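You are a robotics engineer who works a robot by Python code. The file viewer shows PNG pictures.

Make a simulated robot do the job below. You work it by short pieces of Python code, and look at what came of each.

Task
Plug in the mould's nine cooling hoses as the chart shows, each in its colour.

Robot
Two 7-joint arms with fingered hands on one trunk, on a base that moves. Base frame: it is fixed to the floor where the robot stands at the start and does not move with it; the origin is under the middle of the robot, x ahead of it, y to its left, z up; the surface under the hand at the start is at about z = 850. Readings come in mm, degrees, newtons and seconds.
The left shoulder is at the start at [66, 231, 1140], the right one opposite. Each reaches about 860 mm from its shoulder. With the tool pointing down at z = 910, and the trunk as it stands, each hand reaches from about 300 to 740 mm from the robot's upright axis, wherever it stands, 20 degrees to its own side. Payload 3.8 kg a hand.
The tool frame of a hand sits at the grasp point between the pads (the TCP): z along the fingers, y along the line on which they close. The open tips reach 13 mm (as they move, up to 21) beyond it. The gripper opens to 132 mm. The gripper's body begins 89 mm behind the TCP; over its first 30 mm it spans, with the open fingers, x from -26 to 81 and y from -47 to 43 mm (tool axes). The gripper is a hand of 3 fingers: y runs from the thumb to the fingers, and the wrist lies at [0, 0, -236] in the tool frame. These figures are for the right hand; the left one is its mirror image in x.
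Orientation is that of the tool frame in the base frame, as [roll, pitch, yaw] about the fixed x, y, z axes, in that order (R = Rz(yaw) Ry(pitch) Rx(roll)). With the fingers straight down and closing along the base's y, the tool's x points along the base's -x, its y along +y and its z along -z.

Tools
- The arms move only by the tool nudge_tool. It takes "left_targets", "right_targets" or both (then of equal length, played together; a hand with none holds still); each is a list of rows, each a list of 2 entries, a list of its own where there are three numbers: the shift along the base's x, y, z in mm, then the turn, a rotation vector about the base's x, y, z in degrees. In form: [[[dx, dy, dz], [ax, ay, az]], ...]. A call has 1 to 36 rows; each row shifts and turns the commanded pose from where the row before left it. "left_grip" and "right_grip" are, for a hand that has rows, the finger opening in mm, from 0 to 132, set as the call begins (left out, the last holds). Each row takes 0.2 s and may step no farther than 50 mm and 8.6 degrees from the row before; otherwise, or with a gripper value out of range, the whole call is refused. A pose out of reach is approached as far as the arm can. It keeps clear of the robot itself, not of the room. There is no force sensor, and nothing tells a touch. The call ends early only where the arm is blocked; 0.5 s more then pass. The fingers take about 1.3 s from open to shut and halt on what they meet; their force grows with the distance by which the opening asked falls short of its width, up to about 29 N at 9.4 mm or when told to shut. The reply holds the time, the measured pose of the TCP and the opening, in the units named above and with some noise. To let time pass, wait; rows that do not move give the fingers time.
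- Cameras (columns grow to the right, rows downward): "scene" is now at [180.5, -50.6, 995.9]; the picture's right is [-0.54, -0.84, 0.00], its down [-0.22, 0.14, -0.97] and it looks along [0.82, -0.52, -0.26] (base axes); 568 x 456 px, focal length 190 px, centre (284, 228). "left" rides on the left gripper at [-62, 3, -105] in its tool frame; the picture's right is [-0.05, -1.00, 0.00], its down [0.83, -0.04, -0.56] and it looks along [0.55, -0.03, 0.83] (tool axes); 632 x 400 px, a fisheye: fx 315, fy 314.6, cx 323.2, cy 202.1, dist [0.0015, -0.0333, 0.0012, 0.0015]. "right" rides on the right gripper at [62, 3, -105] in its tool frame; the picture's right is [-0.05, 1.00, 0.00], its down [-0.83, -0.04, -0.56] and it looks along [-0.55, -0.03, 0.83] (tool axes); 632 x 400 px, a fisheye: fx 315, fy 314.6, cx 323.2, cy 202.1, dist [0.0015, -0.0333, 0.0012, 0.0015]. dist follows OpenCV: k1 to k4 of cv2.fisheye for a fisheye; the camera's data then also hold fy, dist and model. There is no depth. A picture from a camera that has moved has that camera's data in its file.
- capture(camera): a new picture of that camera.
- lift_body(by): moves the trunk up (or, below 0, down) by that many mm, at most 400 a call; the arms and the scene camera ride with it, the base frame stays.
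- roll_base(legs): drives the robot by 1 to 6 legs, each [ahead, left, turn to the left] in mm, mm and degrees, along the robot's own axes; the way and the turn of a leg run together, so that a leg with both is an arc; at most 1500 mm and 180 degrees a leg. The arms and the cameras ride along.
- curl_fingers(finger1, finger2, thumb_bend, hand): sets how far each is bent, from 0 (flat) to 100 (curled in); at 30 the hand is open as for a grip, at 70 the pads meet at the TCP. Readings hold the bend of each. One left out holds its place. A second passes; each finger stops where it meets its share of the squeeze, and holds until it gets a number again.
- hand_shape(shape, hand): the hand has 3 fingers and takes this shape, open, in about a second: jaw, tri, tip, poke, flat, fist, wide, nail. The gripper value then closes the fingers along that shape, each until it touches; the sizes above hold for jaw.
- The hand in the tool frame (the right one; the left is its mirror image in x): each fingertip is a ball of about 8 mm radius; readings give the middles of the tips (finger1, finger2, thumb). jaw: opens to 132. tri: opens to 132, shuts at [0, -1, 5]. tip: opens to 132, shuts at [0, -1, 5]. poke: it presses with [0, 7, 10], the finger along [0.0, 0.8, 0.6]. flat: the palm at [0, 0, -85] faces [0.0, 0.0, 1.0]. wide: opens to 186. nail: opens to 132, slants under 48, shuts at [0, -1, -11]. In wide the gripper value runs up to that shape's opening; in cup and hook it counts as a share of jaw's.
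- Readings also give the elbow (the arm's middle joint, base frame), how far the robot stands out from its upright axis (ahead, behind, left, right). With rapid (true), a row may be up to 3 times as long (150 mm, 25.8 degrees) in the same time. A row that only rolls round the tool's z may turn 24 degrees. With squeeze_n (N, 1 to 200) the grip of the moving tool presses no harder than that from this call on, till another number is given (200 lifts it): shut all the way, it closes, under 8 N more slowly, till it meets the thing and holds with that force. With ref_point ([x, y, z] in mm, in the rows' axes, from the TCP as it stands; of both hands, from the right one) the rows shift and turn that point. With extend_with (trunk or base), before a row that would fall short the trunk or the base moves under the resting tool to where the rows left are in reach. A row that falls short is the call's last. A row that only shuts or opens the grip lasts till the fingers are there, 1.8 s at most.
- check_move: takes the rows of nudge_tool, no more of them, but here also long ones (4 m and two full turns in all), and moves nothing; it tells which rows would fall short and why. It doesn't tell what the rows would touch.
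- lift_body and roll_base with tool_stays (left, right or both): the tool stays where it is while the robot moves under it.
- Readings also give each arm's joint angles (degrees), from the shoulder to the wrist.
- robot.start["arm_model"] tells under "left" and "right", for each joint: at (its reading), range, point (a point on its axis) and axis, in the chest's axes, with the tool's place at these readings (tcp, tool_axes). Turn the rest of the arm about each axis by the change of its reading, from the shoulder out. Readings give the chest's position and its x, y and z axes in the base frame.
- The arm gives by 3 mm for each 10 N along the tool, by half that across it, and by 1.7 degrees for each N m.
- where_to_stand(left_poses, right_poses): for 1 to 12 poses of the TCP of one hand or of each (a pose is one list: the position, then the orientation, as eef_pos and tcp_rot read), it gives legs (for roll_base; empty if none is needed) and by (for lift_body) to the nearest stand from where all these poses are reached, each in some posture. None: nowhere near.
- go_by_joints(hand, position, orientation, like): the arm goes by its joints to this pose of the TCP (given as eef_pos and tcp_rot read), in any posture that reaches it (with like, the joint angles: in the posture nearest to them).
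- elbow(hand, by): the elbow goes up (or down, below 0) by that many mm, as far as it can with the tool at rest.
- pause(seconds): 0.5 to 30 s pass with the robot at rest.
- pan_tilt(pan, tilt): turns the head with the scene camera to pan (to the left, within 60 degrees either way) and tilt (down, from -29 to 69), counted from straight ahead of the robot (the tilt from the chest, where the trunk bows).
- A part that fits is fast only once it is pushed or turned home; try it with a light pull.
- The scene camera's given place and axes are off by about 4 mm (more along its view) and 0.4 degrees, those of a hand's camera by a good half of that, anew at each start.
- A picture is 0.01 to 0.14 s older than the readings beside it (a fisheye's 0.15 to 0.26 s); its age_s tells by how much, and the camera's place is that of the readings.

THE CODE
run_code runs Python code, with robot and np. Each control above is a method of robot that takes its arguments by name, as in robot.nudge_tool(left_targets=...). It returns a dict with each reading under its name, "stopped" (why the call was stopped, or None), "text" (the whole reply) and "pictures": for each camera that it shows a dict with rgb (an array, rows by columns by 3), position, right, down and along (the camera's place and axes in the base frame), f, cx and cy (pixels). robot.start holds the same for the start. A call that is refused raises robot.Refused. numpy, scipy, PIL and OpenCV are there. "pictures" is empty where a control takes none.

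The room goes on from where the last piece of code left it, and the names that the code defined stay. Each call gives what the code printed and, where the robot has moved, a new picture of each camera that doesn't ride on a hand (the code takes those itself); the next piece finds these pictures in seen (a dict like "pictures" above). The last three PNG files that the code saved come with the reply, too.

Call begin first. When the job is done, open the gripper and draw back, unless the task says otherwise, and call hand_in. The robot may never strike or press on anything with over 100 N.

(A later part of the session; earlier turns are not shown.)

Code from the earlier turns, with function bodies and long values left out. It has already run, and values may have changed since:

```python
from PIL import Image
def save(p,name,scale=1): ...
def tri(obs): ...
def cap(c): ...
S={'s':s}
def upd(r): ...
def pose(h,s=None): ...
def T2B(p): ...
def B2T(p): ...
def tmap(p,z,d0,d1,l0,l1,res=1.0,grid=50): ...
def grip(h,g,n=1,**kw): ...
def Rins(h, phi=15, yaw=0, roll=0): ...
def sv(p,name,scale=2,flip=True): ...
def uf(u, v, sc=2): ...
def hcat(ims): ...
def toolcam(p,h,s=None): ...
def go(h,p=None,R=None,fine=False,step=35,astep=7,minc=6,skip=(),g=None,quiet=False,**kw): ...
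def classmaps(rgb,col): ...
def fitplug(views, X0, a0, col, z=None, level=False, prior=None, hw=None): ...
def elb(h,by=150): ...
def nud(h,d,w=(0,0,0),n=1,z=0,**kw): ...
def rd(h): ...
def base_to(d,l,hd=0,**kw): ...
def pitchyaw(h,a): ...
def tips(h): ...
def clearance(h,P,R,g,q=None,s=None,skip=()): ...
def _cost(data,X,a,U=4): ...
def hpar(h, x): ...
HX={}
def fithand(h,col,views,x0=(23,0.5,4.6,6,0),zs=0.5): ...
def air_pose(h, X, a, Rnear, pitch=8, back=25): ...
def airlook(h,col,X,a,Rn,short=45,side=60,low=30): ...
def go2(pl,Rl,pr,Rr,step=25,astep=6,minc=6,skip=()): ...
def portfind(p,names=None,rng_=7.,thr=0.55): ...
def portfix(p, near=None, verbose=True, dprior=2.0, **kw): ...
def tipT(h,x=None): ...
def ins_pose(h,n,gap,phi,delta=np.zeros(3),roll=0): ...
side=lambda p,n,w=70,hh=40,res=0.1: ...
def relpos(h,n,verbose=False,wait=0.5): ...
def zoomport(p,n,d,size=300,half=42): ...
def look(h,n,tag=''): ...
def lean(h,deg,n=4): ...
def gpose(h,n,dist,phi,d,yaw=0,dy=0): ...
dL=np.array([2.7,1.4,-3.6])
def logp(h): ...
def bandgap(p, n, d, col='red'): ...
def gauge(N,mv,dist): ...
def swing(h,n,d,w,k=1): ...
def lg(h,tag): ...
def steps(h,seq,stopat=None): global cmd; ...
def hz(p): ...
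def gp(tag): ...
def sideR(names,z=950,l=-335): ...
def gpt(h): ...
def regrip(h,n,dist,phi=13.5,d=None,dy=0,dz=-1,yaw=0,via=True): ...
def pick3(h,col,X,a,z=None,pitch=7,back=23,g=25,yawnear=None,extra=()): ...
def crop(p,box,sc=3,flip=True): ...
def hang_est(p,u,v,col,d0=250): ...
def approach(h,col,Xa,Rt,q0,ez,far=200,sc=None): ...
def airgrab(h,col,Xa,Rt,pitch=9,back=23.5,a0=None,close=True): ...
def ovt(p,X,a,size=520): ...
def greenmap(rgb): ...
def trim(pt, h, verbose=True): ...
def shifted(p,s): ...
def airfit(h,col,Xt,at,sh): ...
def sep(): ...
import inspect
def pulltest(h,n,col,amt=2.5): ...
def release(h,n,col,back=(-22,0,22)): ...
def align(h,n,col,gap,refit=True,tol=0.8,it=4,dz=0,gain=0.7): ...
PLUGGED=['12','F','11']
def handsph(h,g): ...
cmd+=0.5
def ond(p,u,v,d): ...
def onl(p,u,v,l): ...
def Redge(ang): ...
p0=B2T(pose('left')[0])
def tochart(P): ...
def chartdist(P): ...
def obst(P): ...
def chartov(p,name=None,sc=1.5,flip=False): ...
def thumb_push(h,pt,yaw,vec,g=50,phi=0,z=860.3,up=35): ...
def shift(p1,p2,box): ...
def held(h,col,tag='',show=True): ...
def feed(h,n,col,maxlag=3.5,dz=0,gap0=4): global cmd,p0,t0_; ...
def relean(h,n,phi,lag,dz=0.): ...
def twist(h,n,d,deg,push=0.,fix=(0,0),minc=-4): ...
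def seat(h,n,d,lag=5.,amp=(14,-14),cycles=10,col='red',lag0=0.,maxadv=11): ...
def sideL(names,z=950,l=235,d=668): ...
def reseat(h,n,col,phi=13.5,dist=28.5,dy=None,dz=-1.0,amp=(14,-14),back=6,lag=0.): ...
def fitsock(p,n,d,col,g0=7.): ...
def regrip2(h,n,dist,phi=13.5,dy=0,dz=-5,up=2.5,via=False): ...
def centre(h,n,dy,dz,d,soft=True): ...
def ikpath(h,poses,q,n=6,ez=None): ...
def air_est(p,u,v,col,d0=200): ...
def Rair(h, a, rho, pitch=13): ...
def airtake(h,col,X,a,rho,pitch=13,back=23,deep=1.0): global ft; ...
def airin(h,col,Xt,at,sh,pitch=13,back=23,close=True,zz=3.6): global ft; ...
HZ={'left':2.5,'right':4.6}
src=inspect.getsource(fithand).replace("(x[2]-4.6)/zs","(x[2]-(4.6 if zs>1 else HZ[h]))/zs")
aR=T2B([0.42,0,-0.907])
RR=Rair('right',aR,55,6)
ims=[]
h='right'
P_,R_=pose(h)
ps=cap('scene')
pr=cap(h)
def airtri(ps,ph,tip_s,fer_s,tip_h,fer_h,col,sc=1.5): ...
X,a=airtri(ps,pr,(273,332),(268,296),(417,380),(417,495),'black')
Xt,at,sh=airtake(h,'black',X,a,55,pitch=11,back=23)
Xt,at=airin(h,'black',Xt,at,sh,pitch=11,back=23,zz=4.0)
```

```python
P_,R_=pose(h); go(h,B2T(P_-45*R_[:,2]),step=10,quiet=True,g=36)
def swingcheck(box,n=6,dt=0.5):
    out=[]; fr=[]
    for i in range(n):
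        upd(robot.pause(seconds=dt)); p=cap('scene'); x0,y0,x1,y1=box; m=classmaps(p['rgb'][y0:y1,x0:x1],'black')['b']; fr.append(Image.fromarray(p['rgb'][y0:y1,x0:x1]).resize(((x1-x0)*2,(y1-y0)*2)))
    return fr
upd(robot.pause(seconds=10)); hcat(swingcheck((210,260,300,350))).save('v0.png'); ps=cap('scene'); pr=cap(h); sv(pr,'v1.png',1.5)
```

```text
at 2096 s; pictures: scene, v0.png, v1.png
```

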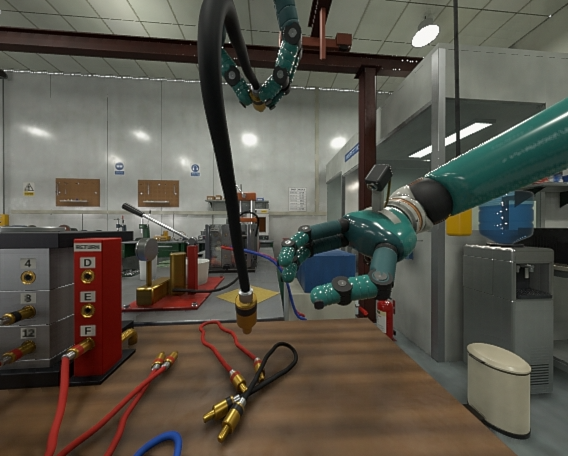

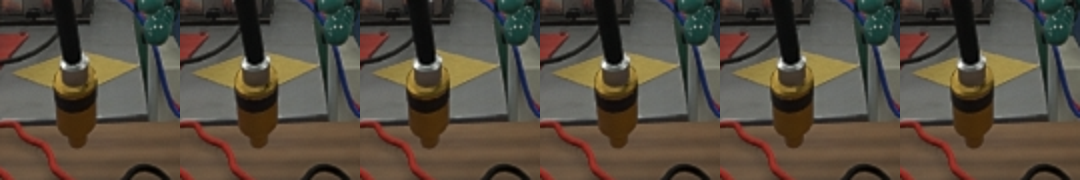

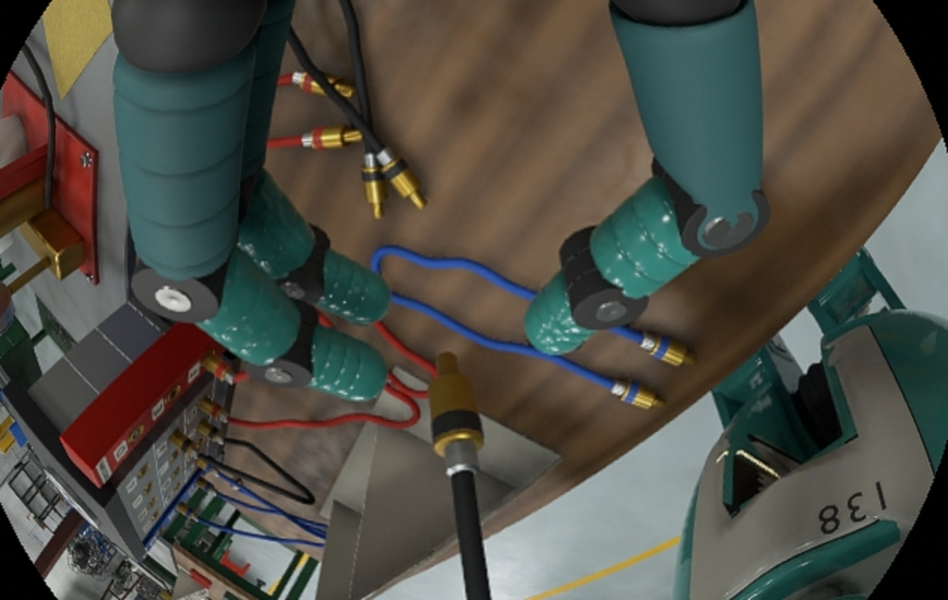

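```python
upd(robot.pause(seconds=12)); ps=cap('scene'); pr2=cap(h)
X,a=airtri(ps,pr2,(247,334),(246,297),(446,352),(460,455),'black')
R=Rair(h,a,55,11); P,R=air_pose(h,X,a,R,11,23); go(h,B2T(P-35*R[:,2]),R,step=8,astep=3,g=32); upd(robot.pause(seconds=6))
s0=toolcam(cap('scene'),h); sh=trim(s0,h); vt=toolcam(cap(h),h); P_,R_=pose(h)
Xt,at,f=fitplug([shifted(s0,sh),vt],R_.T@(X-P_),R_.T@a,'black'); print('tool',Xt,np.round(pitchyaw(h,at),1),f)
ft=np.array(S['s'][h+'_fingertips']); hcat([ovt(shifted(s0,sh),Xt,at,400),ovt(vt,Xt,at,400)]).save('v1.png')
if f<-9: Xt,at=airin(h,'black',Xt,at,sh,pitch=11,back=23,zz=4.0)
```

```text
[0.2, 0.3] [0.6, 1.0] 48.1
[ 514.3 -533.3 1034.7] [ 43.7   2.1 -89.9] -14.959724540728912
right T [ 521.  -565.  1071.8] err [-0.7  0.5  0.3] ang 0.2 q [ 105   58 -108   95    3   61  139] open 32.1 clr (103.6, 'other tip', 'cam') path 104.0
trim -2.5 0.0 1.27
tool [-23.8   0.8  42.2] [9.7 0.9] -10.788713184839201
off [-0.6 -1.   0.6] [9.7 0.5] -11.5
right [ 508.  -537.4 1057.4] [137.9, -56.7, 145.2] open 12.0 [[12.0, 12.3, 5.1], [-10.9, 13.4, 5.1], [0.5, -13.7, 3.3]]
right in hand: back 24.1 y 1.3 z 4.4 pitch 9.8 yaw -1.3 f -8.3
at 2122 s; pictures: scene, v1.png, v0.png
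```

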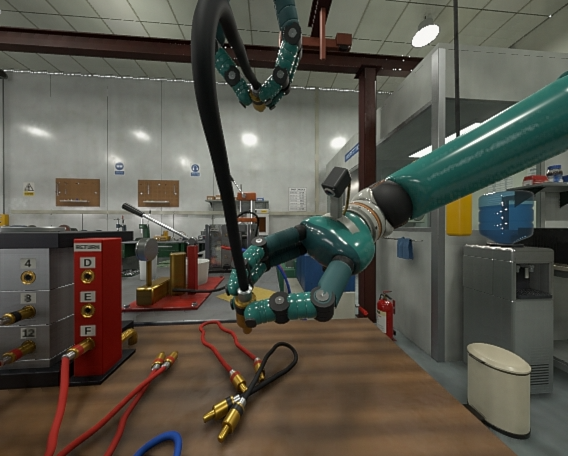

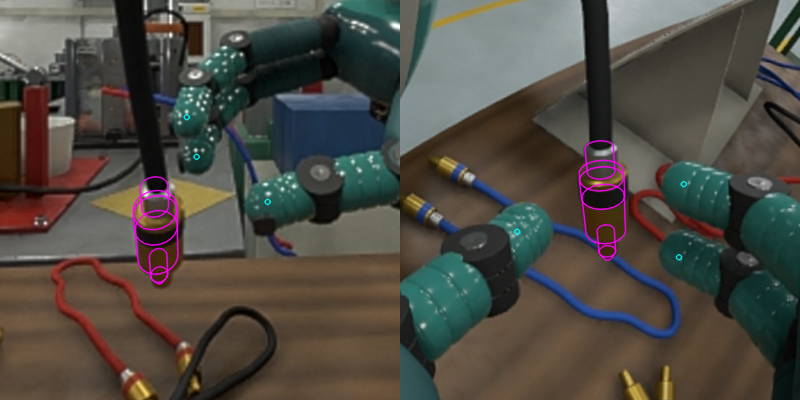

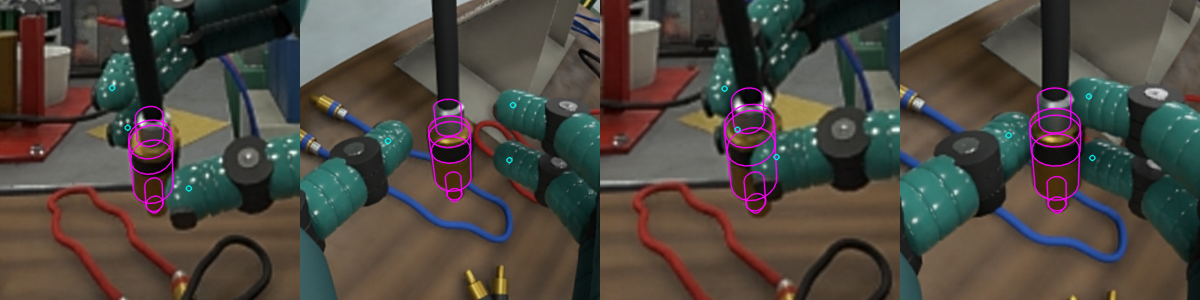

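```python
HZ['right']=4.3
go2([570,-470,1240],Rins('left',18,0),[560,-650,1130],Rins('right',-10,0,15),step=15,astep=5)
go2([630,-455,1300],Rins('left',28,5),[630,-640,1300],Rins('right',25,-5),step=15,astep=5)
ims=[]; held('left','black'); held('right','black'); hcat(ims).save('v0.png'); save(cap('scene'),'v1.png',1)
```

```text
left T [ 568.9 -467.7 1241.5] q [ 150   54 -111   98  -54   74  151] open 13.2 clr (116.3, 'other mj', 'dj')
right T [ 560.3 -648.5 1130.5] q [ 133   57 -116   93  -33   73  131] open 11.8 clr (116.3, 'other dj', 'mj')
left T [ 631.1 -455.9 1300.7] q [ 152   50 -112   86  -59   77  151] open 13.2 clr (71.8, 'other mj', 'mj')
right T [ 627.5 -640.5 1301.6] q [ 156   50 -118   85  -53   75  146] open 11.8 clr (71.8, 'other mj', 'mj')
left in hand: back 24.7 y -1.4 z 2.4 pitch 14.9 yaw -6.4 f -10.3
  open 13.2 [[-11.9, 13.0, 4.3], [12.1, 13.5, 5.3], [-0.2, -13.0, 2.4]]
right in hand: back 26.5 y 2.1 z 4.3 pitch 11.4 yaw -3.6 f -11.1
  open 11.8 [[12.0, 12.3, 5.1], [-10.9, 13.4, 5.1], [-0.3, -13.0, 2.9]]
at 2130 s; pictures: scene, v0.png, v1.png
```

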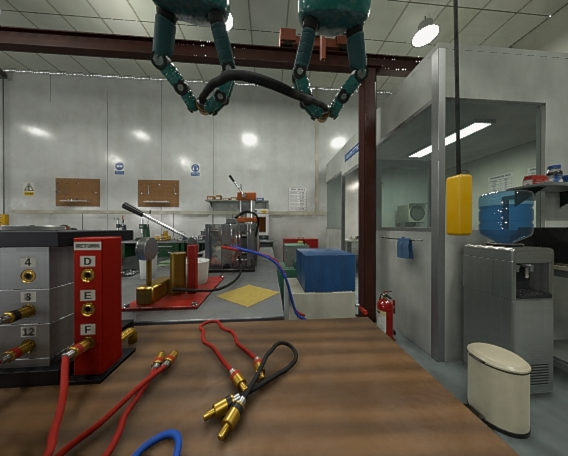

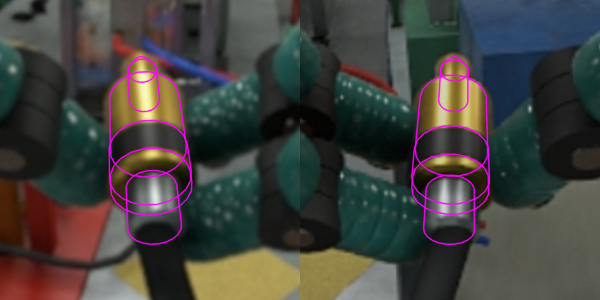

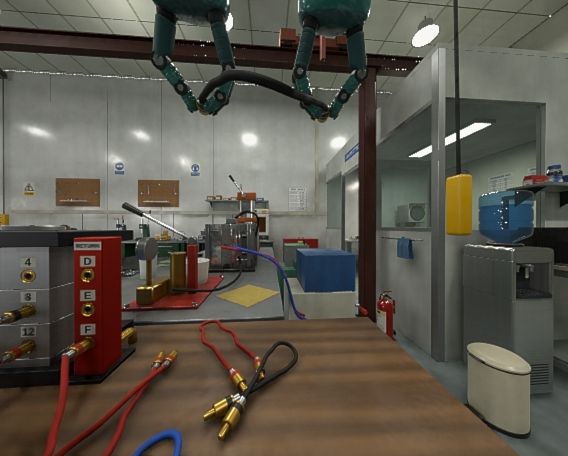

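```python
base_to(133,25)
go2([648,165,1200],Rins('left',22,6),[645,-21,1190],Rins('right',20,-3),step=18)
elb('right')
go2([648,165,1080],Rins('left',16,8),[642,-21,1050],Rins('right',13,0),step=14)
go2([645,160,1035],Rins('left',14,8),[640,-21,960],Rins('right',11,1),step=12)
ims=[]; held('left','black'); held('right','black'); hcat(ims).save('v0.png'); sv(cap('right'),'v1.png',1.5); chartov(cap('scene')).save('v2.png')
```

```text
base [132.2  32.6   0.1] None
left T [ 647.3  165.5 1203.3] q [ 144   55 -116   93  -63   70  151] open 13.3 clr (74.5, 'other mj', 'mj')
right T [ 643.5  -21.  1196.7] q [ 146   43 -118   86  -54   66  150] open 11.8 clr (74.5, 'other mj', 'mj')
right elbow [ 312.5 -160.5 1490.2] q [ 159   30 -145   85  -24   54  131] None
left T [ 646.4  163.2 1085.2] q [ 144   53 -124  101  -63   59  157] open 13.3 clr (32.9, 'blue', 'tip')
right T [ 642.3  -20.3 1050.4] q [ 149   35 -134   95  -44   47  145] open 11.8 clr (35.3, 'top', 'dj')
left T [ 641.3  162.9 1034.5] q [ 140   50 -127  102  -64   53  160] open 13.3 clr (37.9, 'blue', 'tip')
right T [639.7 -21.8 962.9] q [ 140   30 -137   95  -46   38  146] open 11.9 clr (35.4, 'top', 'box')
left in hand: back 23.7 y -0.8 z 2.8 pitch 16.6 yaw -7.5 f -10.1
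  open 13.3 [[-11.4, 12.8, 4.2], [12.1, 13.5, 5.3], [-0.7, -12.6, 2.6]]
right in hand: back 22.6 y 3.2 z 4.7 pitch 15.1 yaw -3.8 f -8.6
  open 11.9 [[12.0, 12.3, 5.1], [-10.9, 13.4, 5.1], [-0.3, -13.0, 2.9]]
at 2147 s; pictures: scene, v0.png, v1.png, v2.png
```

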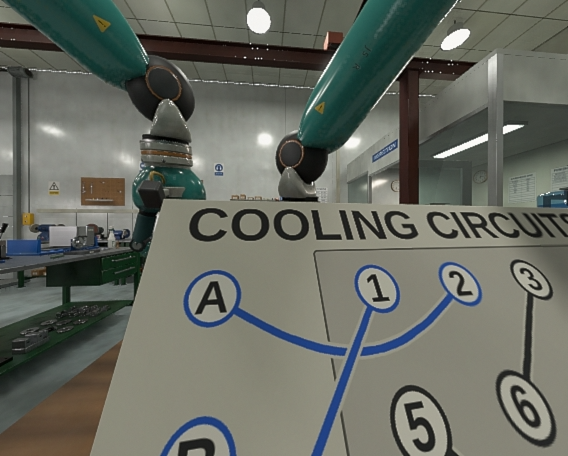

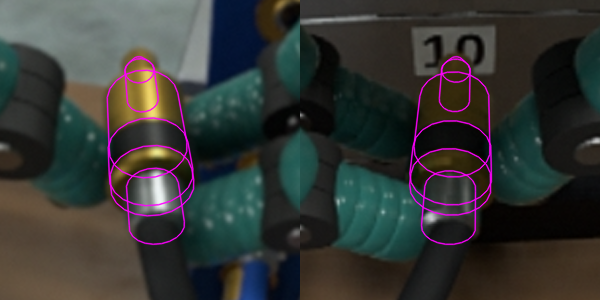

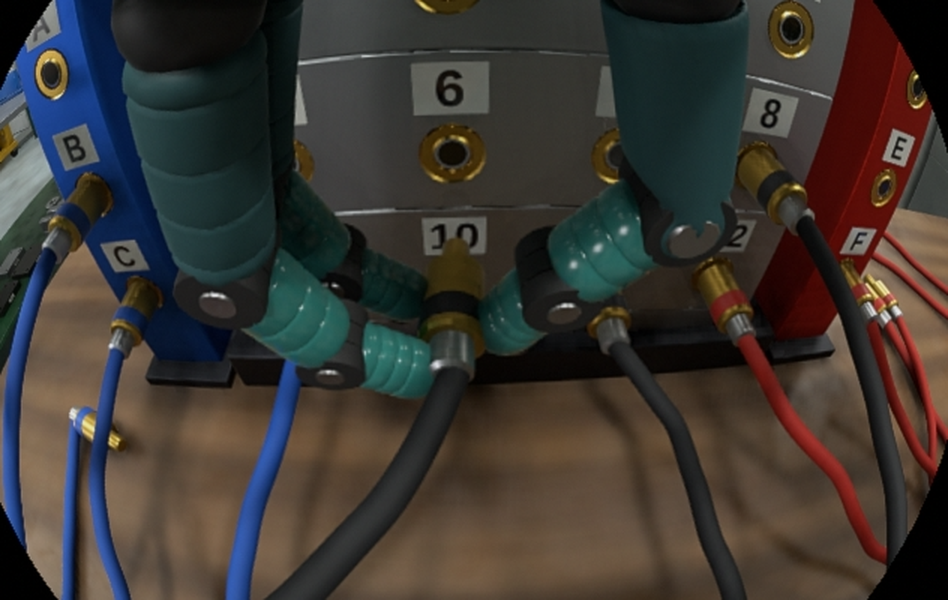

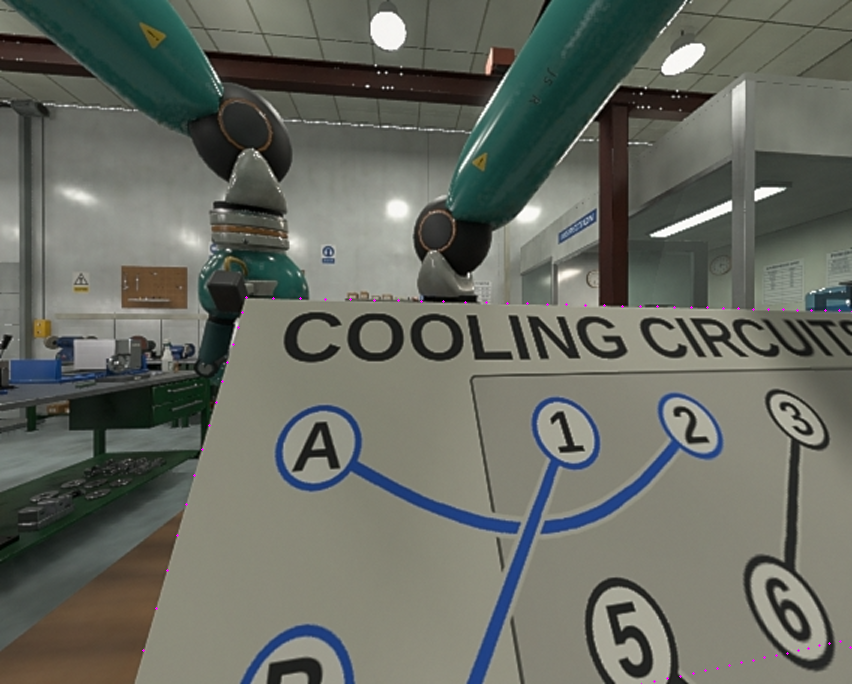

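```python
h='right'; n='10'; ims=[]
HX[h]=np.array([23.3,2.6,4.5,12.5,-3.6]); P,R=ins_pose(h,n,19,12.5)
go2([642,150,1025],Rins('left',14,4),P,R,step=10,astep=3,skip=('table',),minc=3)
held(h,'black')
p,d=align(h,n,'black',17,refit=False,it=2); ims.append(zoomport(p,n,d,300))
lag,g_,d=feed(h,n,'black'); hcat(ims).save('v0.png'); rd('left')
```

```text
left T [ 644.2  149.6 1025.7] q [ 137   47 -126  100  -64   51  156] open 13.3 clr (34.9, 'plugB', 'tip')
right T [644.7 -23.9 918.7] q [ 134   25 -140   94  -50   31  147] open 11.9 clr (24.5, 'plug11', 'dj')
right in hand: back 23.1 y 4.0 z 4.2 pitch 16.3 yaw -3.9 f -9.0
  open 11.9 [[12.0, 12.3, 5.1], [-10.9, 13.4, 5.1], [-0.3, -13.0, 2.9]]
 gap 17 err [-1.8  0.7 -3.1] axis [99.8 -0.9 -6.6] d [-0.   0.2 -0.5] 2
 gap 17 err [-2.8  2.7  0.1] axis [99.8 -0.9 -6.6] d [ 2.1 -1.2  0. ] 2
 gap 17 err [ 1.3 -0.3  0.9] axis [99.8 -0.9 -6.6] d [-0.   0.5 -0.5] 2
 gap 4 err [-12.1  -0.3   1.4] axis [99.8 -0.9 -6.6] d [ 0.5  0.5 -0.9] 2
 gap 4 err [-2.7  0.6 -1.3] axis [99.8 -0.9 -6.6] d [ 1.5 -0.9 -0.8] 2
 gap 4 err [-1.3  0.5 -0.4] axis [99.8 -0.8 -6.5] d [ 0.9 -1.5 -0.7] 2
depth/lag -2.7/-0.6 1.7/-2.9 2.3/-1.5 2.5/0.3 2.7/2.1 2.8/3.2 3.3/4.1
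fed grasp pt - port [-33.5  -3.8  -0.4] lean 12.0 open 11.8 [[12.0, 12.3, 5.1], [-10.9, 13.4, 5.1], [-0.3, -13.0, 2.9]]
bandgap 10.2 [(14.6, 'mould', 'tip'), (15.8, 'plug11', 'dj')]
left [ 642.1  148.6 1025.5] [-179.9, -14.2, -16.6] open 13.3 [[-11.4, 12.8, 4.2], [12.1, 13.5, 5.3], [-0.7, -12.6, 2.6]]
at 2159 s; pictures: scene, v0.png
```

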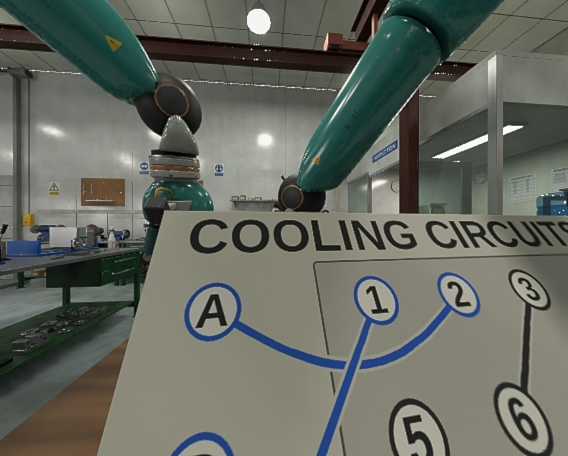

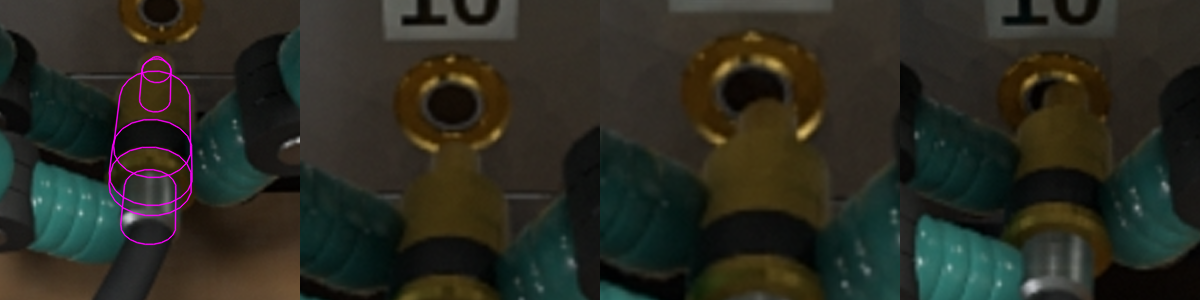

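```python
ims=[]
nud(h,[-7.5,0,0],n=3); nud(h,[0,2.5,0],z=2); g_,p,d=look(h,n,'shifted'); ims.append(zoomport(p,n,d,300,half=30)); hcat(ims).save('v0.png')
```

```text
shifted grasp pt - port [-34.4  -1.1   1.7] lean 12.5 open 11.7 [[12.0, 12.3, 5.1], [-10.9, 13.4, 5.1], [-0.3, -13.0, 2.9]]
at 2161 s; pictures: scene, v0.png
```

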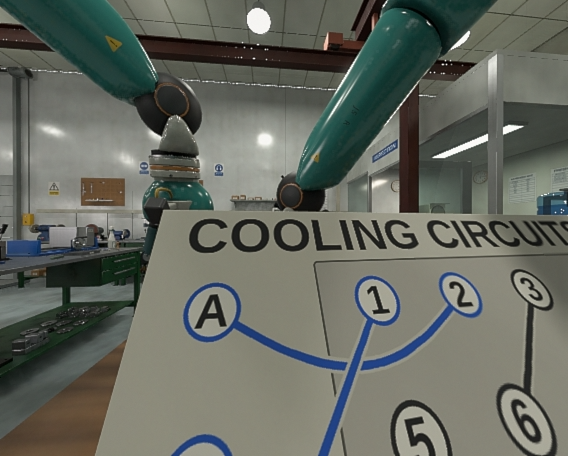

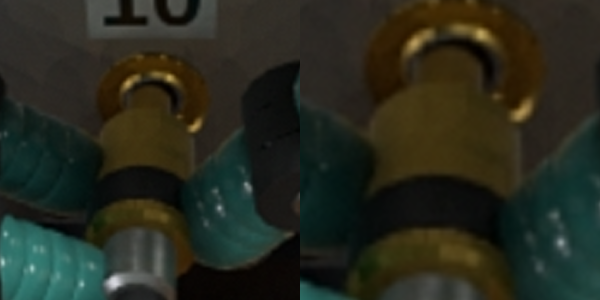

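```python
def push(h,n,col,maxlag=3.5,maxmove=9,lag0=0.):
    global p0,cmd
    p0=B2T(pose(h)[0]); cmd=lag0; out=[]
    for i in range(12):
        m=B2T(pose(h)[0])-p0; lag=cmd-m[0]
        if lag>maxlag or m[0]>maxmove: break
        c=clearance(h,*pose(h),12,S['s'][h+'_joint angles'],S['s'],('table',))[0]
        if c[0]<2.5 and c[2]!='tip': print('too near',c); break
        stp=1.8 if lag<2 else 1.2
        nud(h,[stp,0,0],z=1); cmd+=stp; m=B2T(pose(h)[0])-p0; out.append('%.1f/%.1f'%(m[0],cmd-m[0]))
    print('moved/lag',' '.join(out)); g_,p,d=look(h,n,'fed'); print('bandgap %.1f'%bandgap(p,n,d,col),clearance(h,*pose(h),12,S['s'][h+'_joint angles'],S['s'],('table',))[:2])
    return cmd-(B2T(pose(h)[0])-p0)[0],g_,d
ims=[]; nud(h,[0,-0.4,-0.6]); lag,g_,d=push(h,n,'black',maxmove=6.5); hcat(ims).save('v0.png')
```

```text
moved/lag 2.5/-0.7 2.8/0.8 4.7/0.7 5.6/1.6 6.6/2.4
fed grasp pt - port [-29.   -0.6   0.4] lean 12.3 open 11.7 [[12.0, 12.3, 5.1], [-10.9, 13.4, 5.1], [-0.3, -13.0, 2.9]]
bandgap 5.2 [(10.1, 'mould', 'tip'), (17.1, 'plug11', 'dj')]
at 2164 s; pictures: scene, v0.png
```

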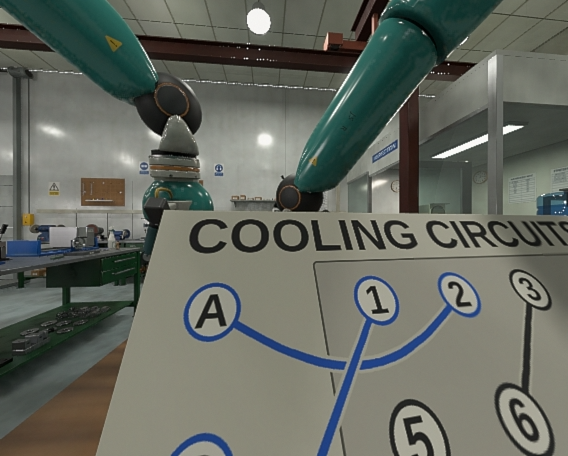

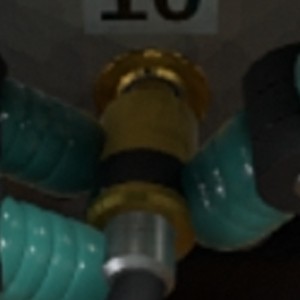

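```python
ims=[]
nud(h,[-1.2,-1.3,-2.0],[0,-1,0],n=2,z=1); look(h,n,'centred')
adv=seat(h,n,None,amp=(14,-14),col='black',maxadv=8.5,lag0=1.0)
g_,p,d=look(h,n); print('bandgap %.1f'%bandgap(p,n,d,'black')); hcat(ims).save('v0.png'); rd('left')
```

```text
centred grasp pt - port [-28.7  -3.1  -0.4] lean 13.6 open 12.1 [[12.0, 12.3, 5.1], [-10.9, 13.4, 5.1], [-0.3, -13.0, 2.9]]
TROUBLE 12.2
pushed 2.8 6.3(0.6,-1.8) 8.3(0.6,-0.8) 9.2(-0.7,0.3) end 9.0 lag 4.3
 grasp pt - port [-20.   -3.9  -0.8] lean 13.6 open 12.2 [[12.8, 13.0, 5.8], [-12.4, 15.0, 5.6], [-0.1, -11.4, 1.9]]
bandgap -2.4
left [ 643.9  150.6 1025.3] [-179.9, -14.2, -16.6] open 13.2 [[-11.4, 12.8, 4.2], [12.1, 13.5, 5.3], [-0.7, -12.6, 2.6]]
at 2175 s; pictures: scene, v0.png
```

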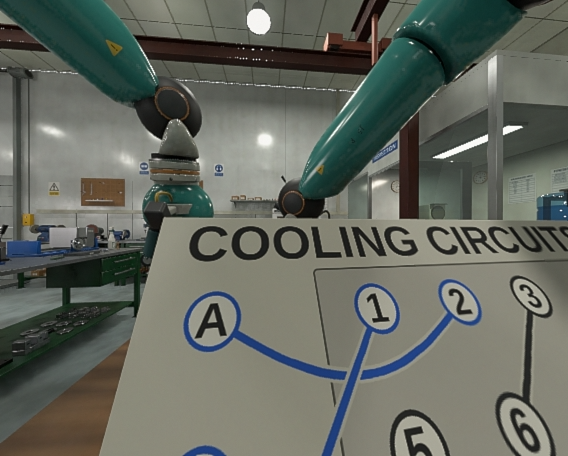

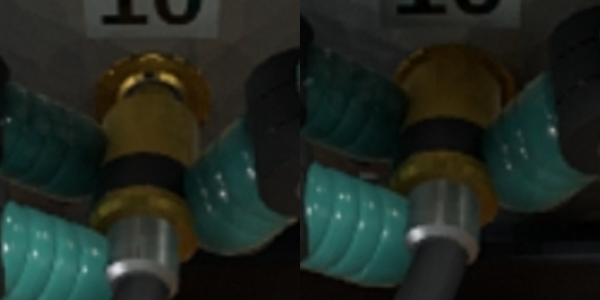

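```python
ims=[]
pulltest(h,n,'black'); p=release(h,n,'black',back=(-20,-3,30)); PLUGGED.append('10')
go(h,[640,-40,1040],Rins(h,14,0),step=18,quiet=True); go(h,[640,-190,1130],Rins(h,14,10),step=22,quiet=True)
h='left'; n='5'; held(h,'black'); elb(h)
P,R=ins_pose(h,n,22,15.5,dL); go(h,P+[-4,10,25],R,step=12,astep=3); held(h,'black'); 
P,R=ins_pose(h,n,18,15.5,dL); go(h,P,R,step=8,fine=True); held(h,'black'); hcat(ims).save('v0.png'); sv(cap(h),'v1.png',1.5)
```

```text
pull: moved 0.5 of 2.5 bandgap -2.1
released: bandgap -2.1
left in hand: back 24.7 y -1.6 z 3.2 pitch 16.3 yaw -8.4 f -9.5
  open 13.2 [[-11.4, 12.8, 4.2], [12.1, 13.5, 5.3], [-0.7, -12.6, 2.6]]
left elbow [ 393.4  285.9 1436.4] q [ 144   37 -143   99  -45   39  143] None
left T [ 638.4   46.6 1001.3] err [ 0.5 -2.3  0.2] ang 0.4 q [ 141   27 -135   94  -48   37  144] open 13.1 clr (42.6, 'top', 'box') path 29.8
left in hand: back 21.8 y -2.0 z 3.0 pitch 13.7 yaw -6.7 f -7.7
  open 13.1 [[-11.4, 12.8, 4.2], [12.1, 13.5, 5.3], [-0.7, -12.6, 2.6]]
left T [648.6  38.1 974.8] err [-0.3 -0.4  0.7] ang 0.4 q [ 138   23 -136   90  -48   35  146] open 13.1 clr (33.0, 'top', 'box') path 32.3
left in hand: back 22.8 y -2.4 z 3.0 pitch 16.1 yaw -6.9 f -5.4
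  open 13.1 [[-12.5, 13.4, 4.2], [12.1, 13.5, 5.3], [-0.7, -12.6, 2.6]]
at 2192 s; pictures: scene, v0.png, v1.png
```

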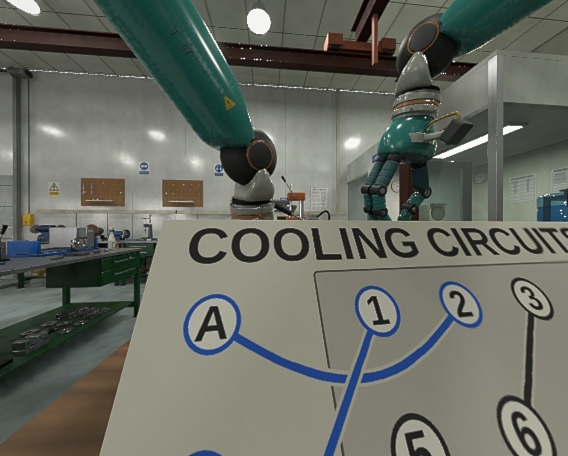

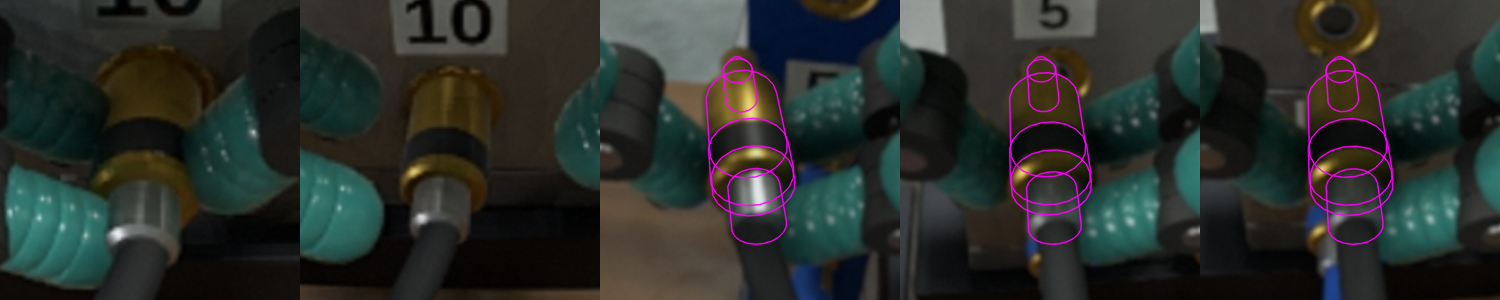

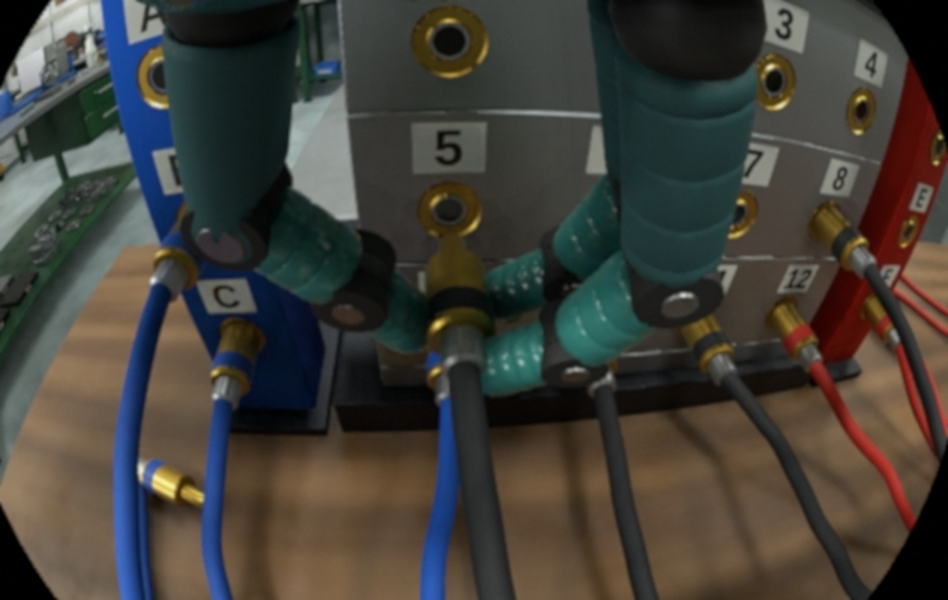

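```python
ims=[]; HX[h]=np.array([23.3,-2.2,3.0,15,-7.2])
p,d=align(h,n,'black',17,refit=False,it=2); ims.append(zoomport(p,n,d,300))
lag,g_,d=feed(h,n,'black'); hcat(ims).save('v0.png')
```

```text
gap 17 err [-1.   0.2  0.1] axis [100.    0.7   1.1] d [ 4.   1.4 -3.9] 3
 gap 4 err [-14.    0.1   0.1] axis [100.    0.6   1.1] d [ 4.   1.4 -3.9] 3
 gap 4 err [ 0.9  1.  -0.7] axis [100.    0.6   1.1] d [ 4.   1.3 -3.2] 5
 gap 4 err [ 1.5 -1.8 -0.3] axis [100.    0.6   1.1] d [ 2.9  2.4 -3. ] 5
 gap 4 err [ 0.3  1.3 -1.5] axis [100.    0.6   1.1] d [ 3.6  1.  -2.4] 6
 gap 4 err [0.9 0.1 0.8] axis [100.    0.6   1.1] d [ 3.1  2.9 -2.9] 3
depth/lag -1.4/0.3 0.3/0.6 2.2/0.6 2.5/2.4 2.5/3.7
fed grasp pt - port [-36.2  -0.6  -0.6] lean 15.3 open 13.1 [[-12.5, 13.4, 4.2], [12.1, 13.5, 5.3], [-0.7, -12.6, 2.6]]
bandgap 12.8 [(12.9, 'top', 'box'), (14.7, 'mould', 'tip')]
at 2201 s; pictures: scene, v0.png
```

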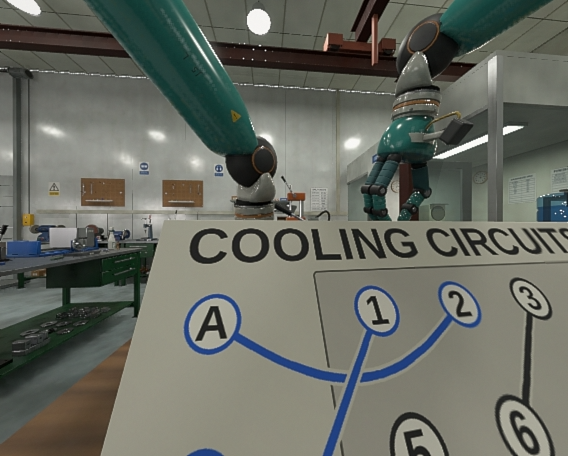

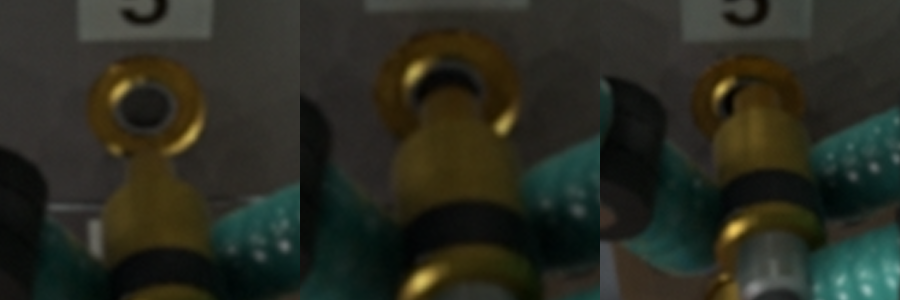

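```python
ims=[]
nud(h,[-lag+0.5,0,0],n=2); nud(h,[0,1.6,-1.2],n=2,z=2); look(h,n,'shifted')
lag,g_,d=push(h,n,'black',maxmove=7.5,lag0=0.3); hcat(ims).save('v0.png')
```

```text
shifted grasp pt - port [-35.2  -2.   -3.8] lean 15.5 open 13.1 [[-12.5, 13.4, 4.2], [12.1, 13.5, 5.3], [-0.7, -12.6, 2.6]]
moved/lag 2.5/-0.4 3.0/0.9 4.3/1.4 4.8/2.7 7.1/1.6 8.1/2.4
fed grasp pt - port [-27.7  -0.9  -2.3] lean 15.5 open 13.1 [[-12.6, 12.9, 4.4], [12.0, 15.1, 5.0], [-0.7, -12.6, 2.6]]
bandgap 6.5 [(5.1, 'top', 'box'), (6.6, 'mould', 'tip')]
at 2207 s; pictures: scene, v0.png
```

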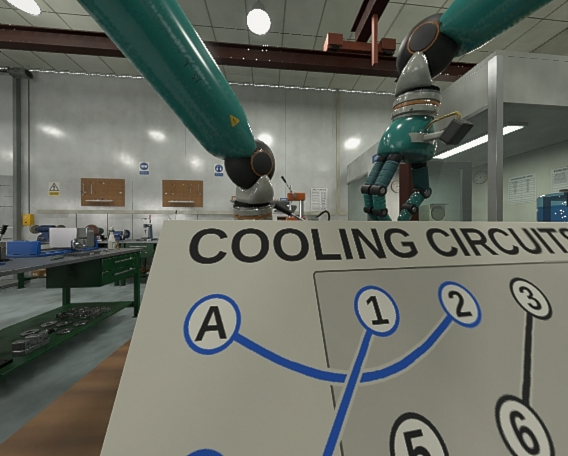

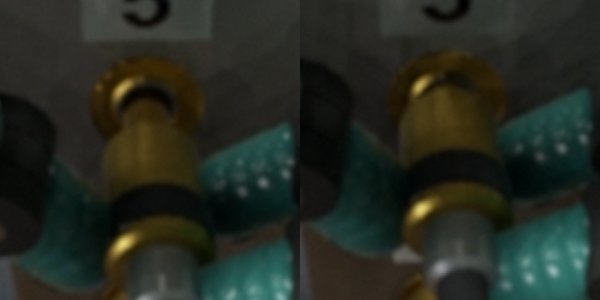

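```python
ims=[]
nud(h,[-lag+0.8,0,0],n=2); P_,R_=pose(h); nud(h,[0,1.0,0.3],[0,-2.2,-3],n=3,z=1,ref_point=list(map(float,R_@np.array([0,0,3.5])))); look(h,n,'leaned')
print(clearance(h,*pose(h),12,S['s'][h+'_joint angles'],S['s'],('table',))[:2])
adv=seat(h,n,None,amp=(14,-14),col='black',maxadv=8.5,lag0=0.8)
g_,p,d=look(h,n); print('bandgap %.1f'%bandgap(p,n,d,'black'),clearance(h,*pose(h),12,S['s'][h+'_joint angles'],S['s'],('table',))[:2]); hcat(ims).save('v0.png')
```

```text
leaned grasp pt - port [-29.2   1.1  -5.5] lean 17.3 open 13.1 [[-12.6, 12.9, 4.4], [12.0, 15.1, 5.0], [-0.7, -12.6, 2.6]]
[(9.5, 'mould', 'tip'), (10.6, 'top', 'box')]
TROUBLE 13.4
pushed 0.3 3.2(0.4,2.4) 4.5(-0.6,0.4) 6.4(0.8,2.8) 7.6(-0.7,-0.2) 9.3(-0.4,1.1) end 9.1 lag 3.6
 grasp pt - port [-20.9   1.1  -2.2] lean 17.5 open 13.3 [[-12.6, 12.9, 4.4], [12.2, 15.1, 4.9], [0.6, -12.0, 2.0]]
bandgap -2.3 [(0.8, 'mould', 'tip'), (2.1, 'top', 'box')]
at 2222 s; pictures: scene, v0.png
```

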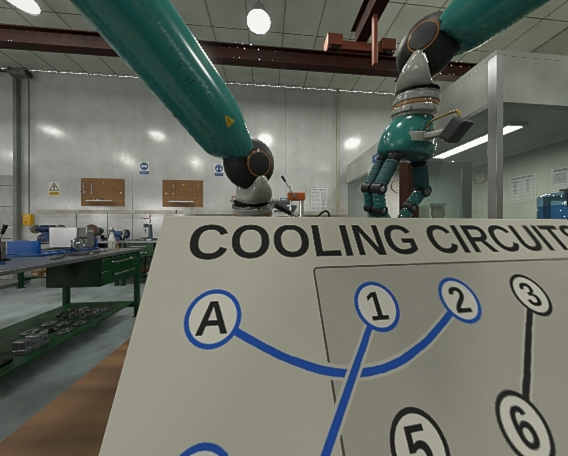

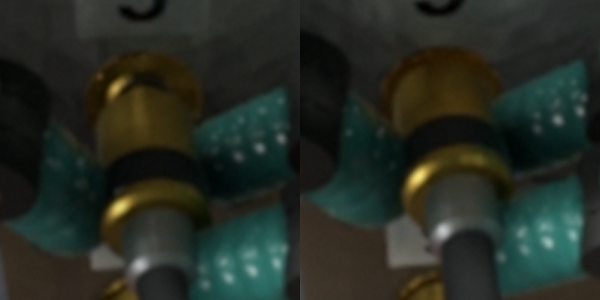

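```python
ims=[]
pulltest(h,n,'black'); p=release(h,n,'black',back=(-22,0,28)); PLUGGED.append('5'); hcat(ims).save('v0.png')
go(h,[630,30,1100],Rins(h,5,0),g=110,step=20,quiet=True); go(h,[600,20,1130],Rins(h,-12,0),quiet=True)
upd(robot.pause(seconds=0.5)); sv(cap(h),'v1.png')
```

```text
pull: moved 0.1 of 2.5 bandgap -2.5
released: bandgap -4.2
at 2230 s; pictures: scene, v0.png, v1.png
```

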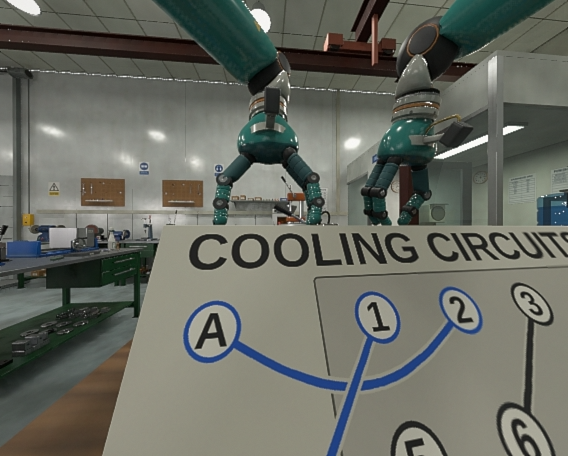

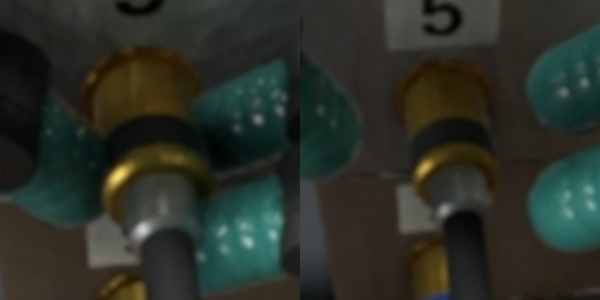

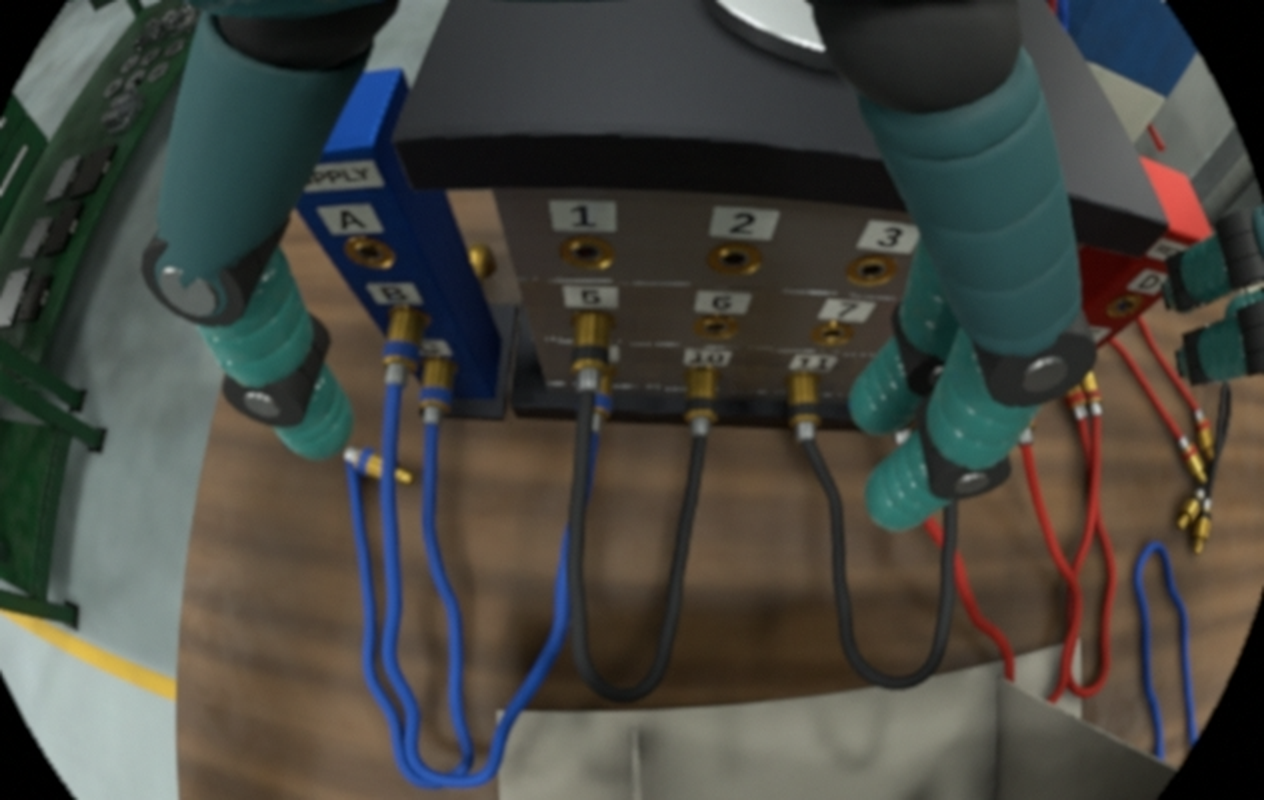

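```python
go('left',[580,150,1260],Rins('left',5,0),g=28,quiet=True); go('right',[600,-220,1260],Rins('right',5,5),g=60,quiet=True)
base_to(133,-225); h='right'; elb(h)
go(h,[665,-375,1010],Rins(h,0,-5))
upd(robot.pause(seconds=0.6)); pr=cap(h); sv(pr,'v0.png'); tmap(pr,858,600,850,-520,-220,0.4).save('v1.png')
```

```text
base [ 131.3 -221.6   -0.3] None
right elbow [ 293.8 -568.9 1482.3] q [ 157   56 -144   79  -32   83  105] None
right T [ 667.6 -372.5 1010.9] err [2.6 2.5 0.9] ang 0.2 q [ 125   44 -124   78  -48   65  133] open 59.3 clr (54.1, 'red', 'mj') path 57.3
at 2241 s; pictures: scene, v0.png, v1.png
```

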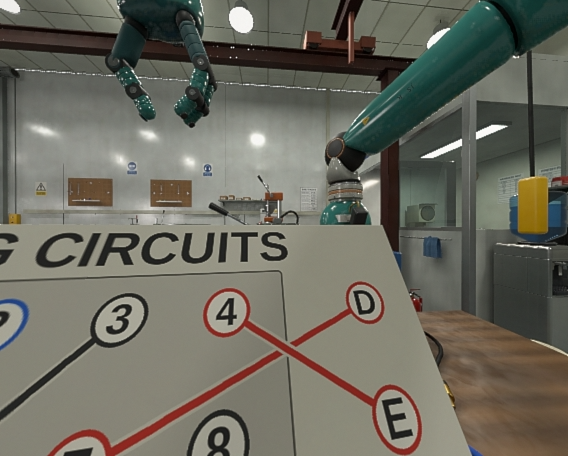

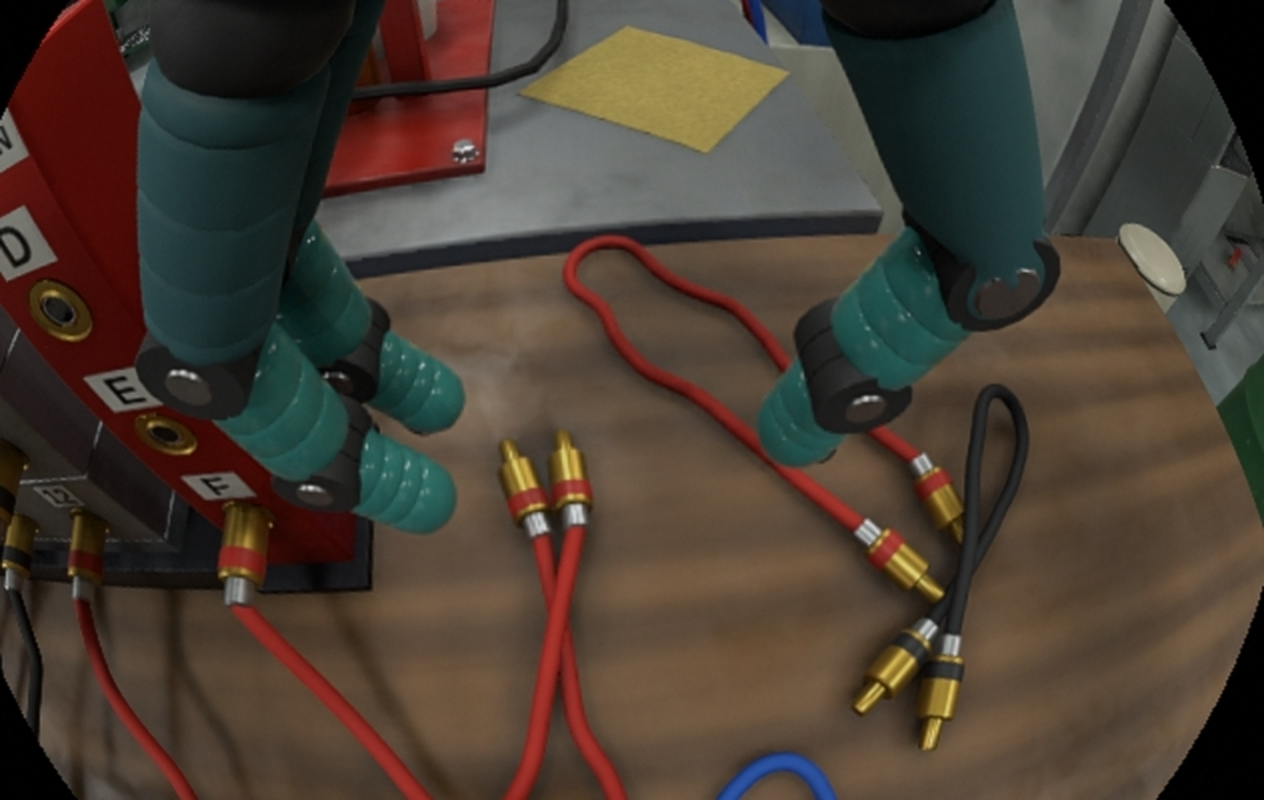

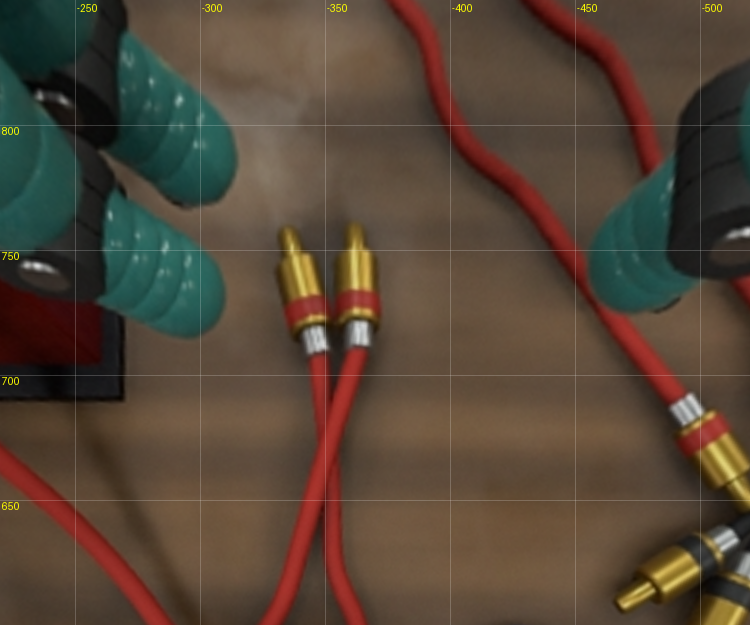

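```python
p=thumb_push(h,(757,-349.5),-20,(-3,-34),g=26); sv(p,'v1.png',1.5)
```

```text
Traceback (most recent call last):
  File "code250", line 1, in <module>
    p=thumb_push(h,(757,-349.5),-20,(-3,-34),g=26); sv(p,'v1.png',1.5)
  File "code176", line 5, in thumb_push
    go(h,P+[0,0,1],R,step=10,fine=True,skip=('table',),minc=2); im.append(cap(h))
    ~~^^^^^^^^^^^^^^^^^^^^^^^^^^^^^^^^^^^^^^^^^^^^^^^^^^^^^^^^
  File "code26", line 54, in go
    if 'would fall short' in t: raise RuntimeError(t)
                                ^^^^^^^^^^^^^^^^^^^^^
RuntimeError: right hand would fall short: row 2, 4 (row 2: the arm is stretched; short by 7.0 mm and 0.0 degrees; the last pose is in reach with the trunk moved by -100.0 mm; with extend_with the robot looks for a place from which the rows are in reach)
right fingertips at the last pose, as now bent (base frame): [[603.0, -553.0, 861.0], [622.0, -569.0, 861.0], [584.0, -594.0, 862.0]]
at 2248 s; pictures: scene
```

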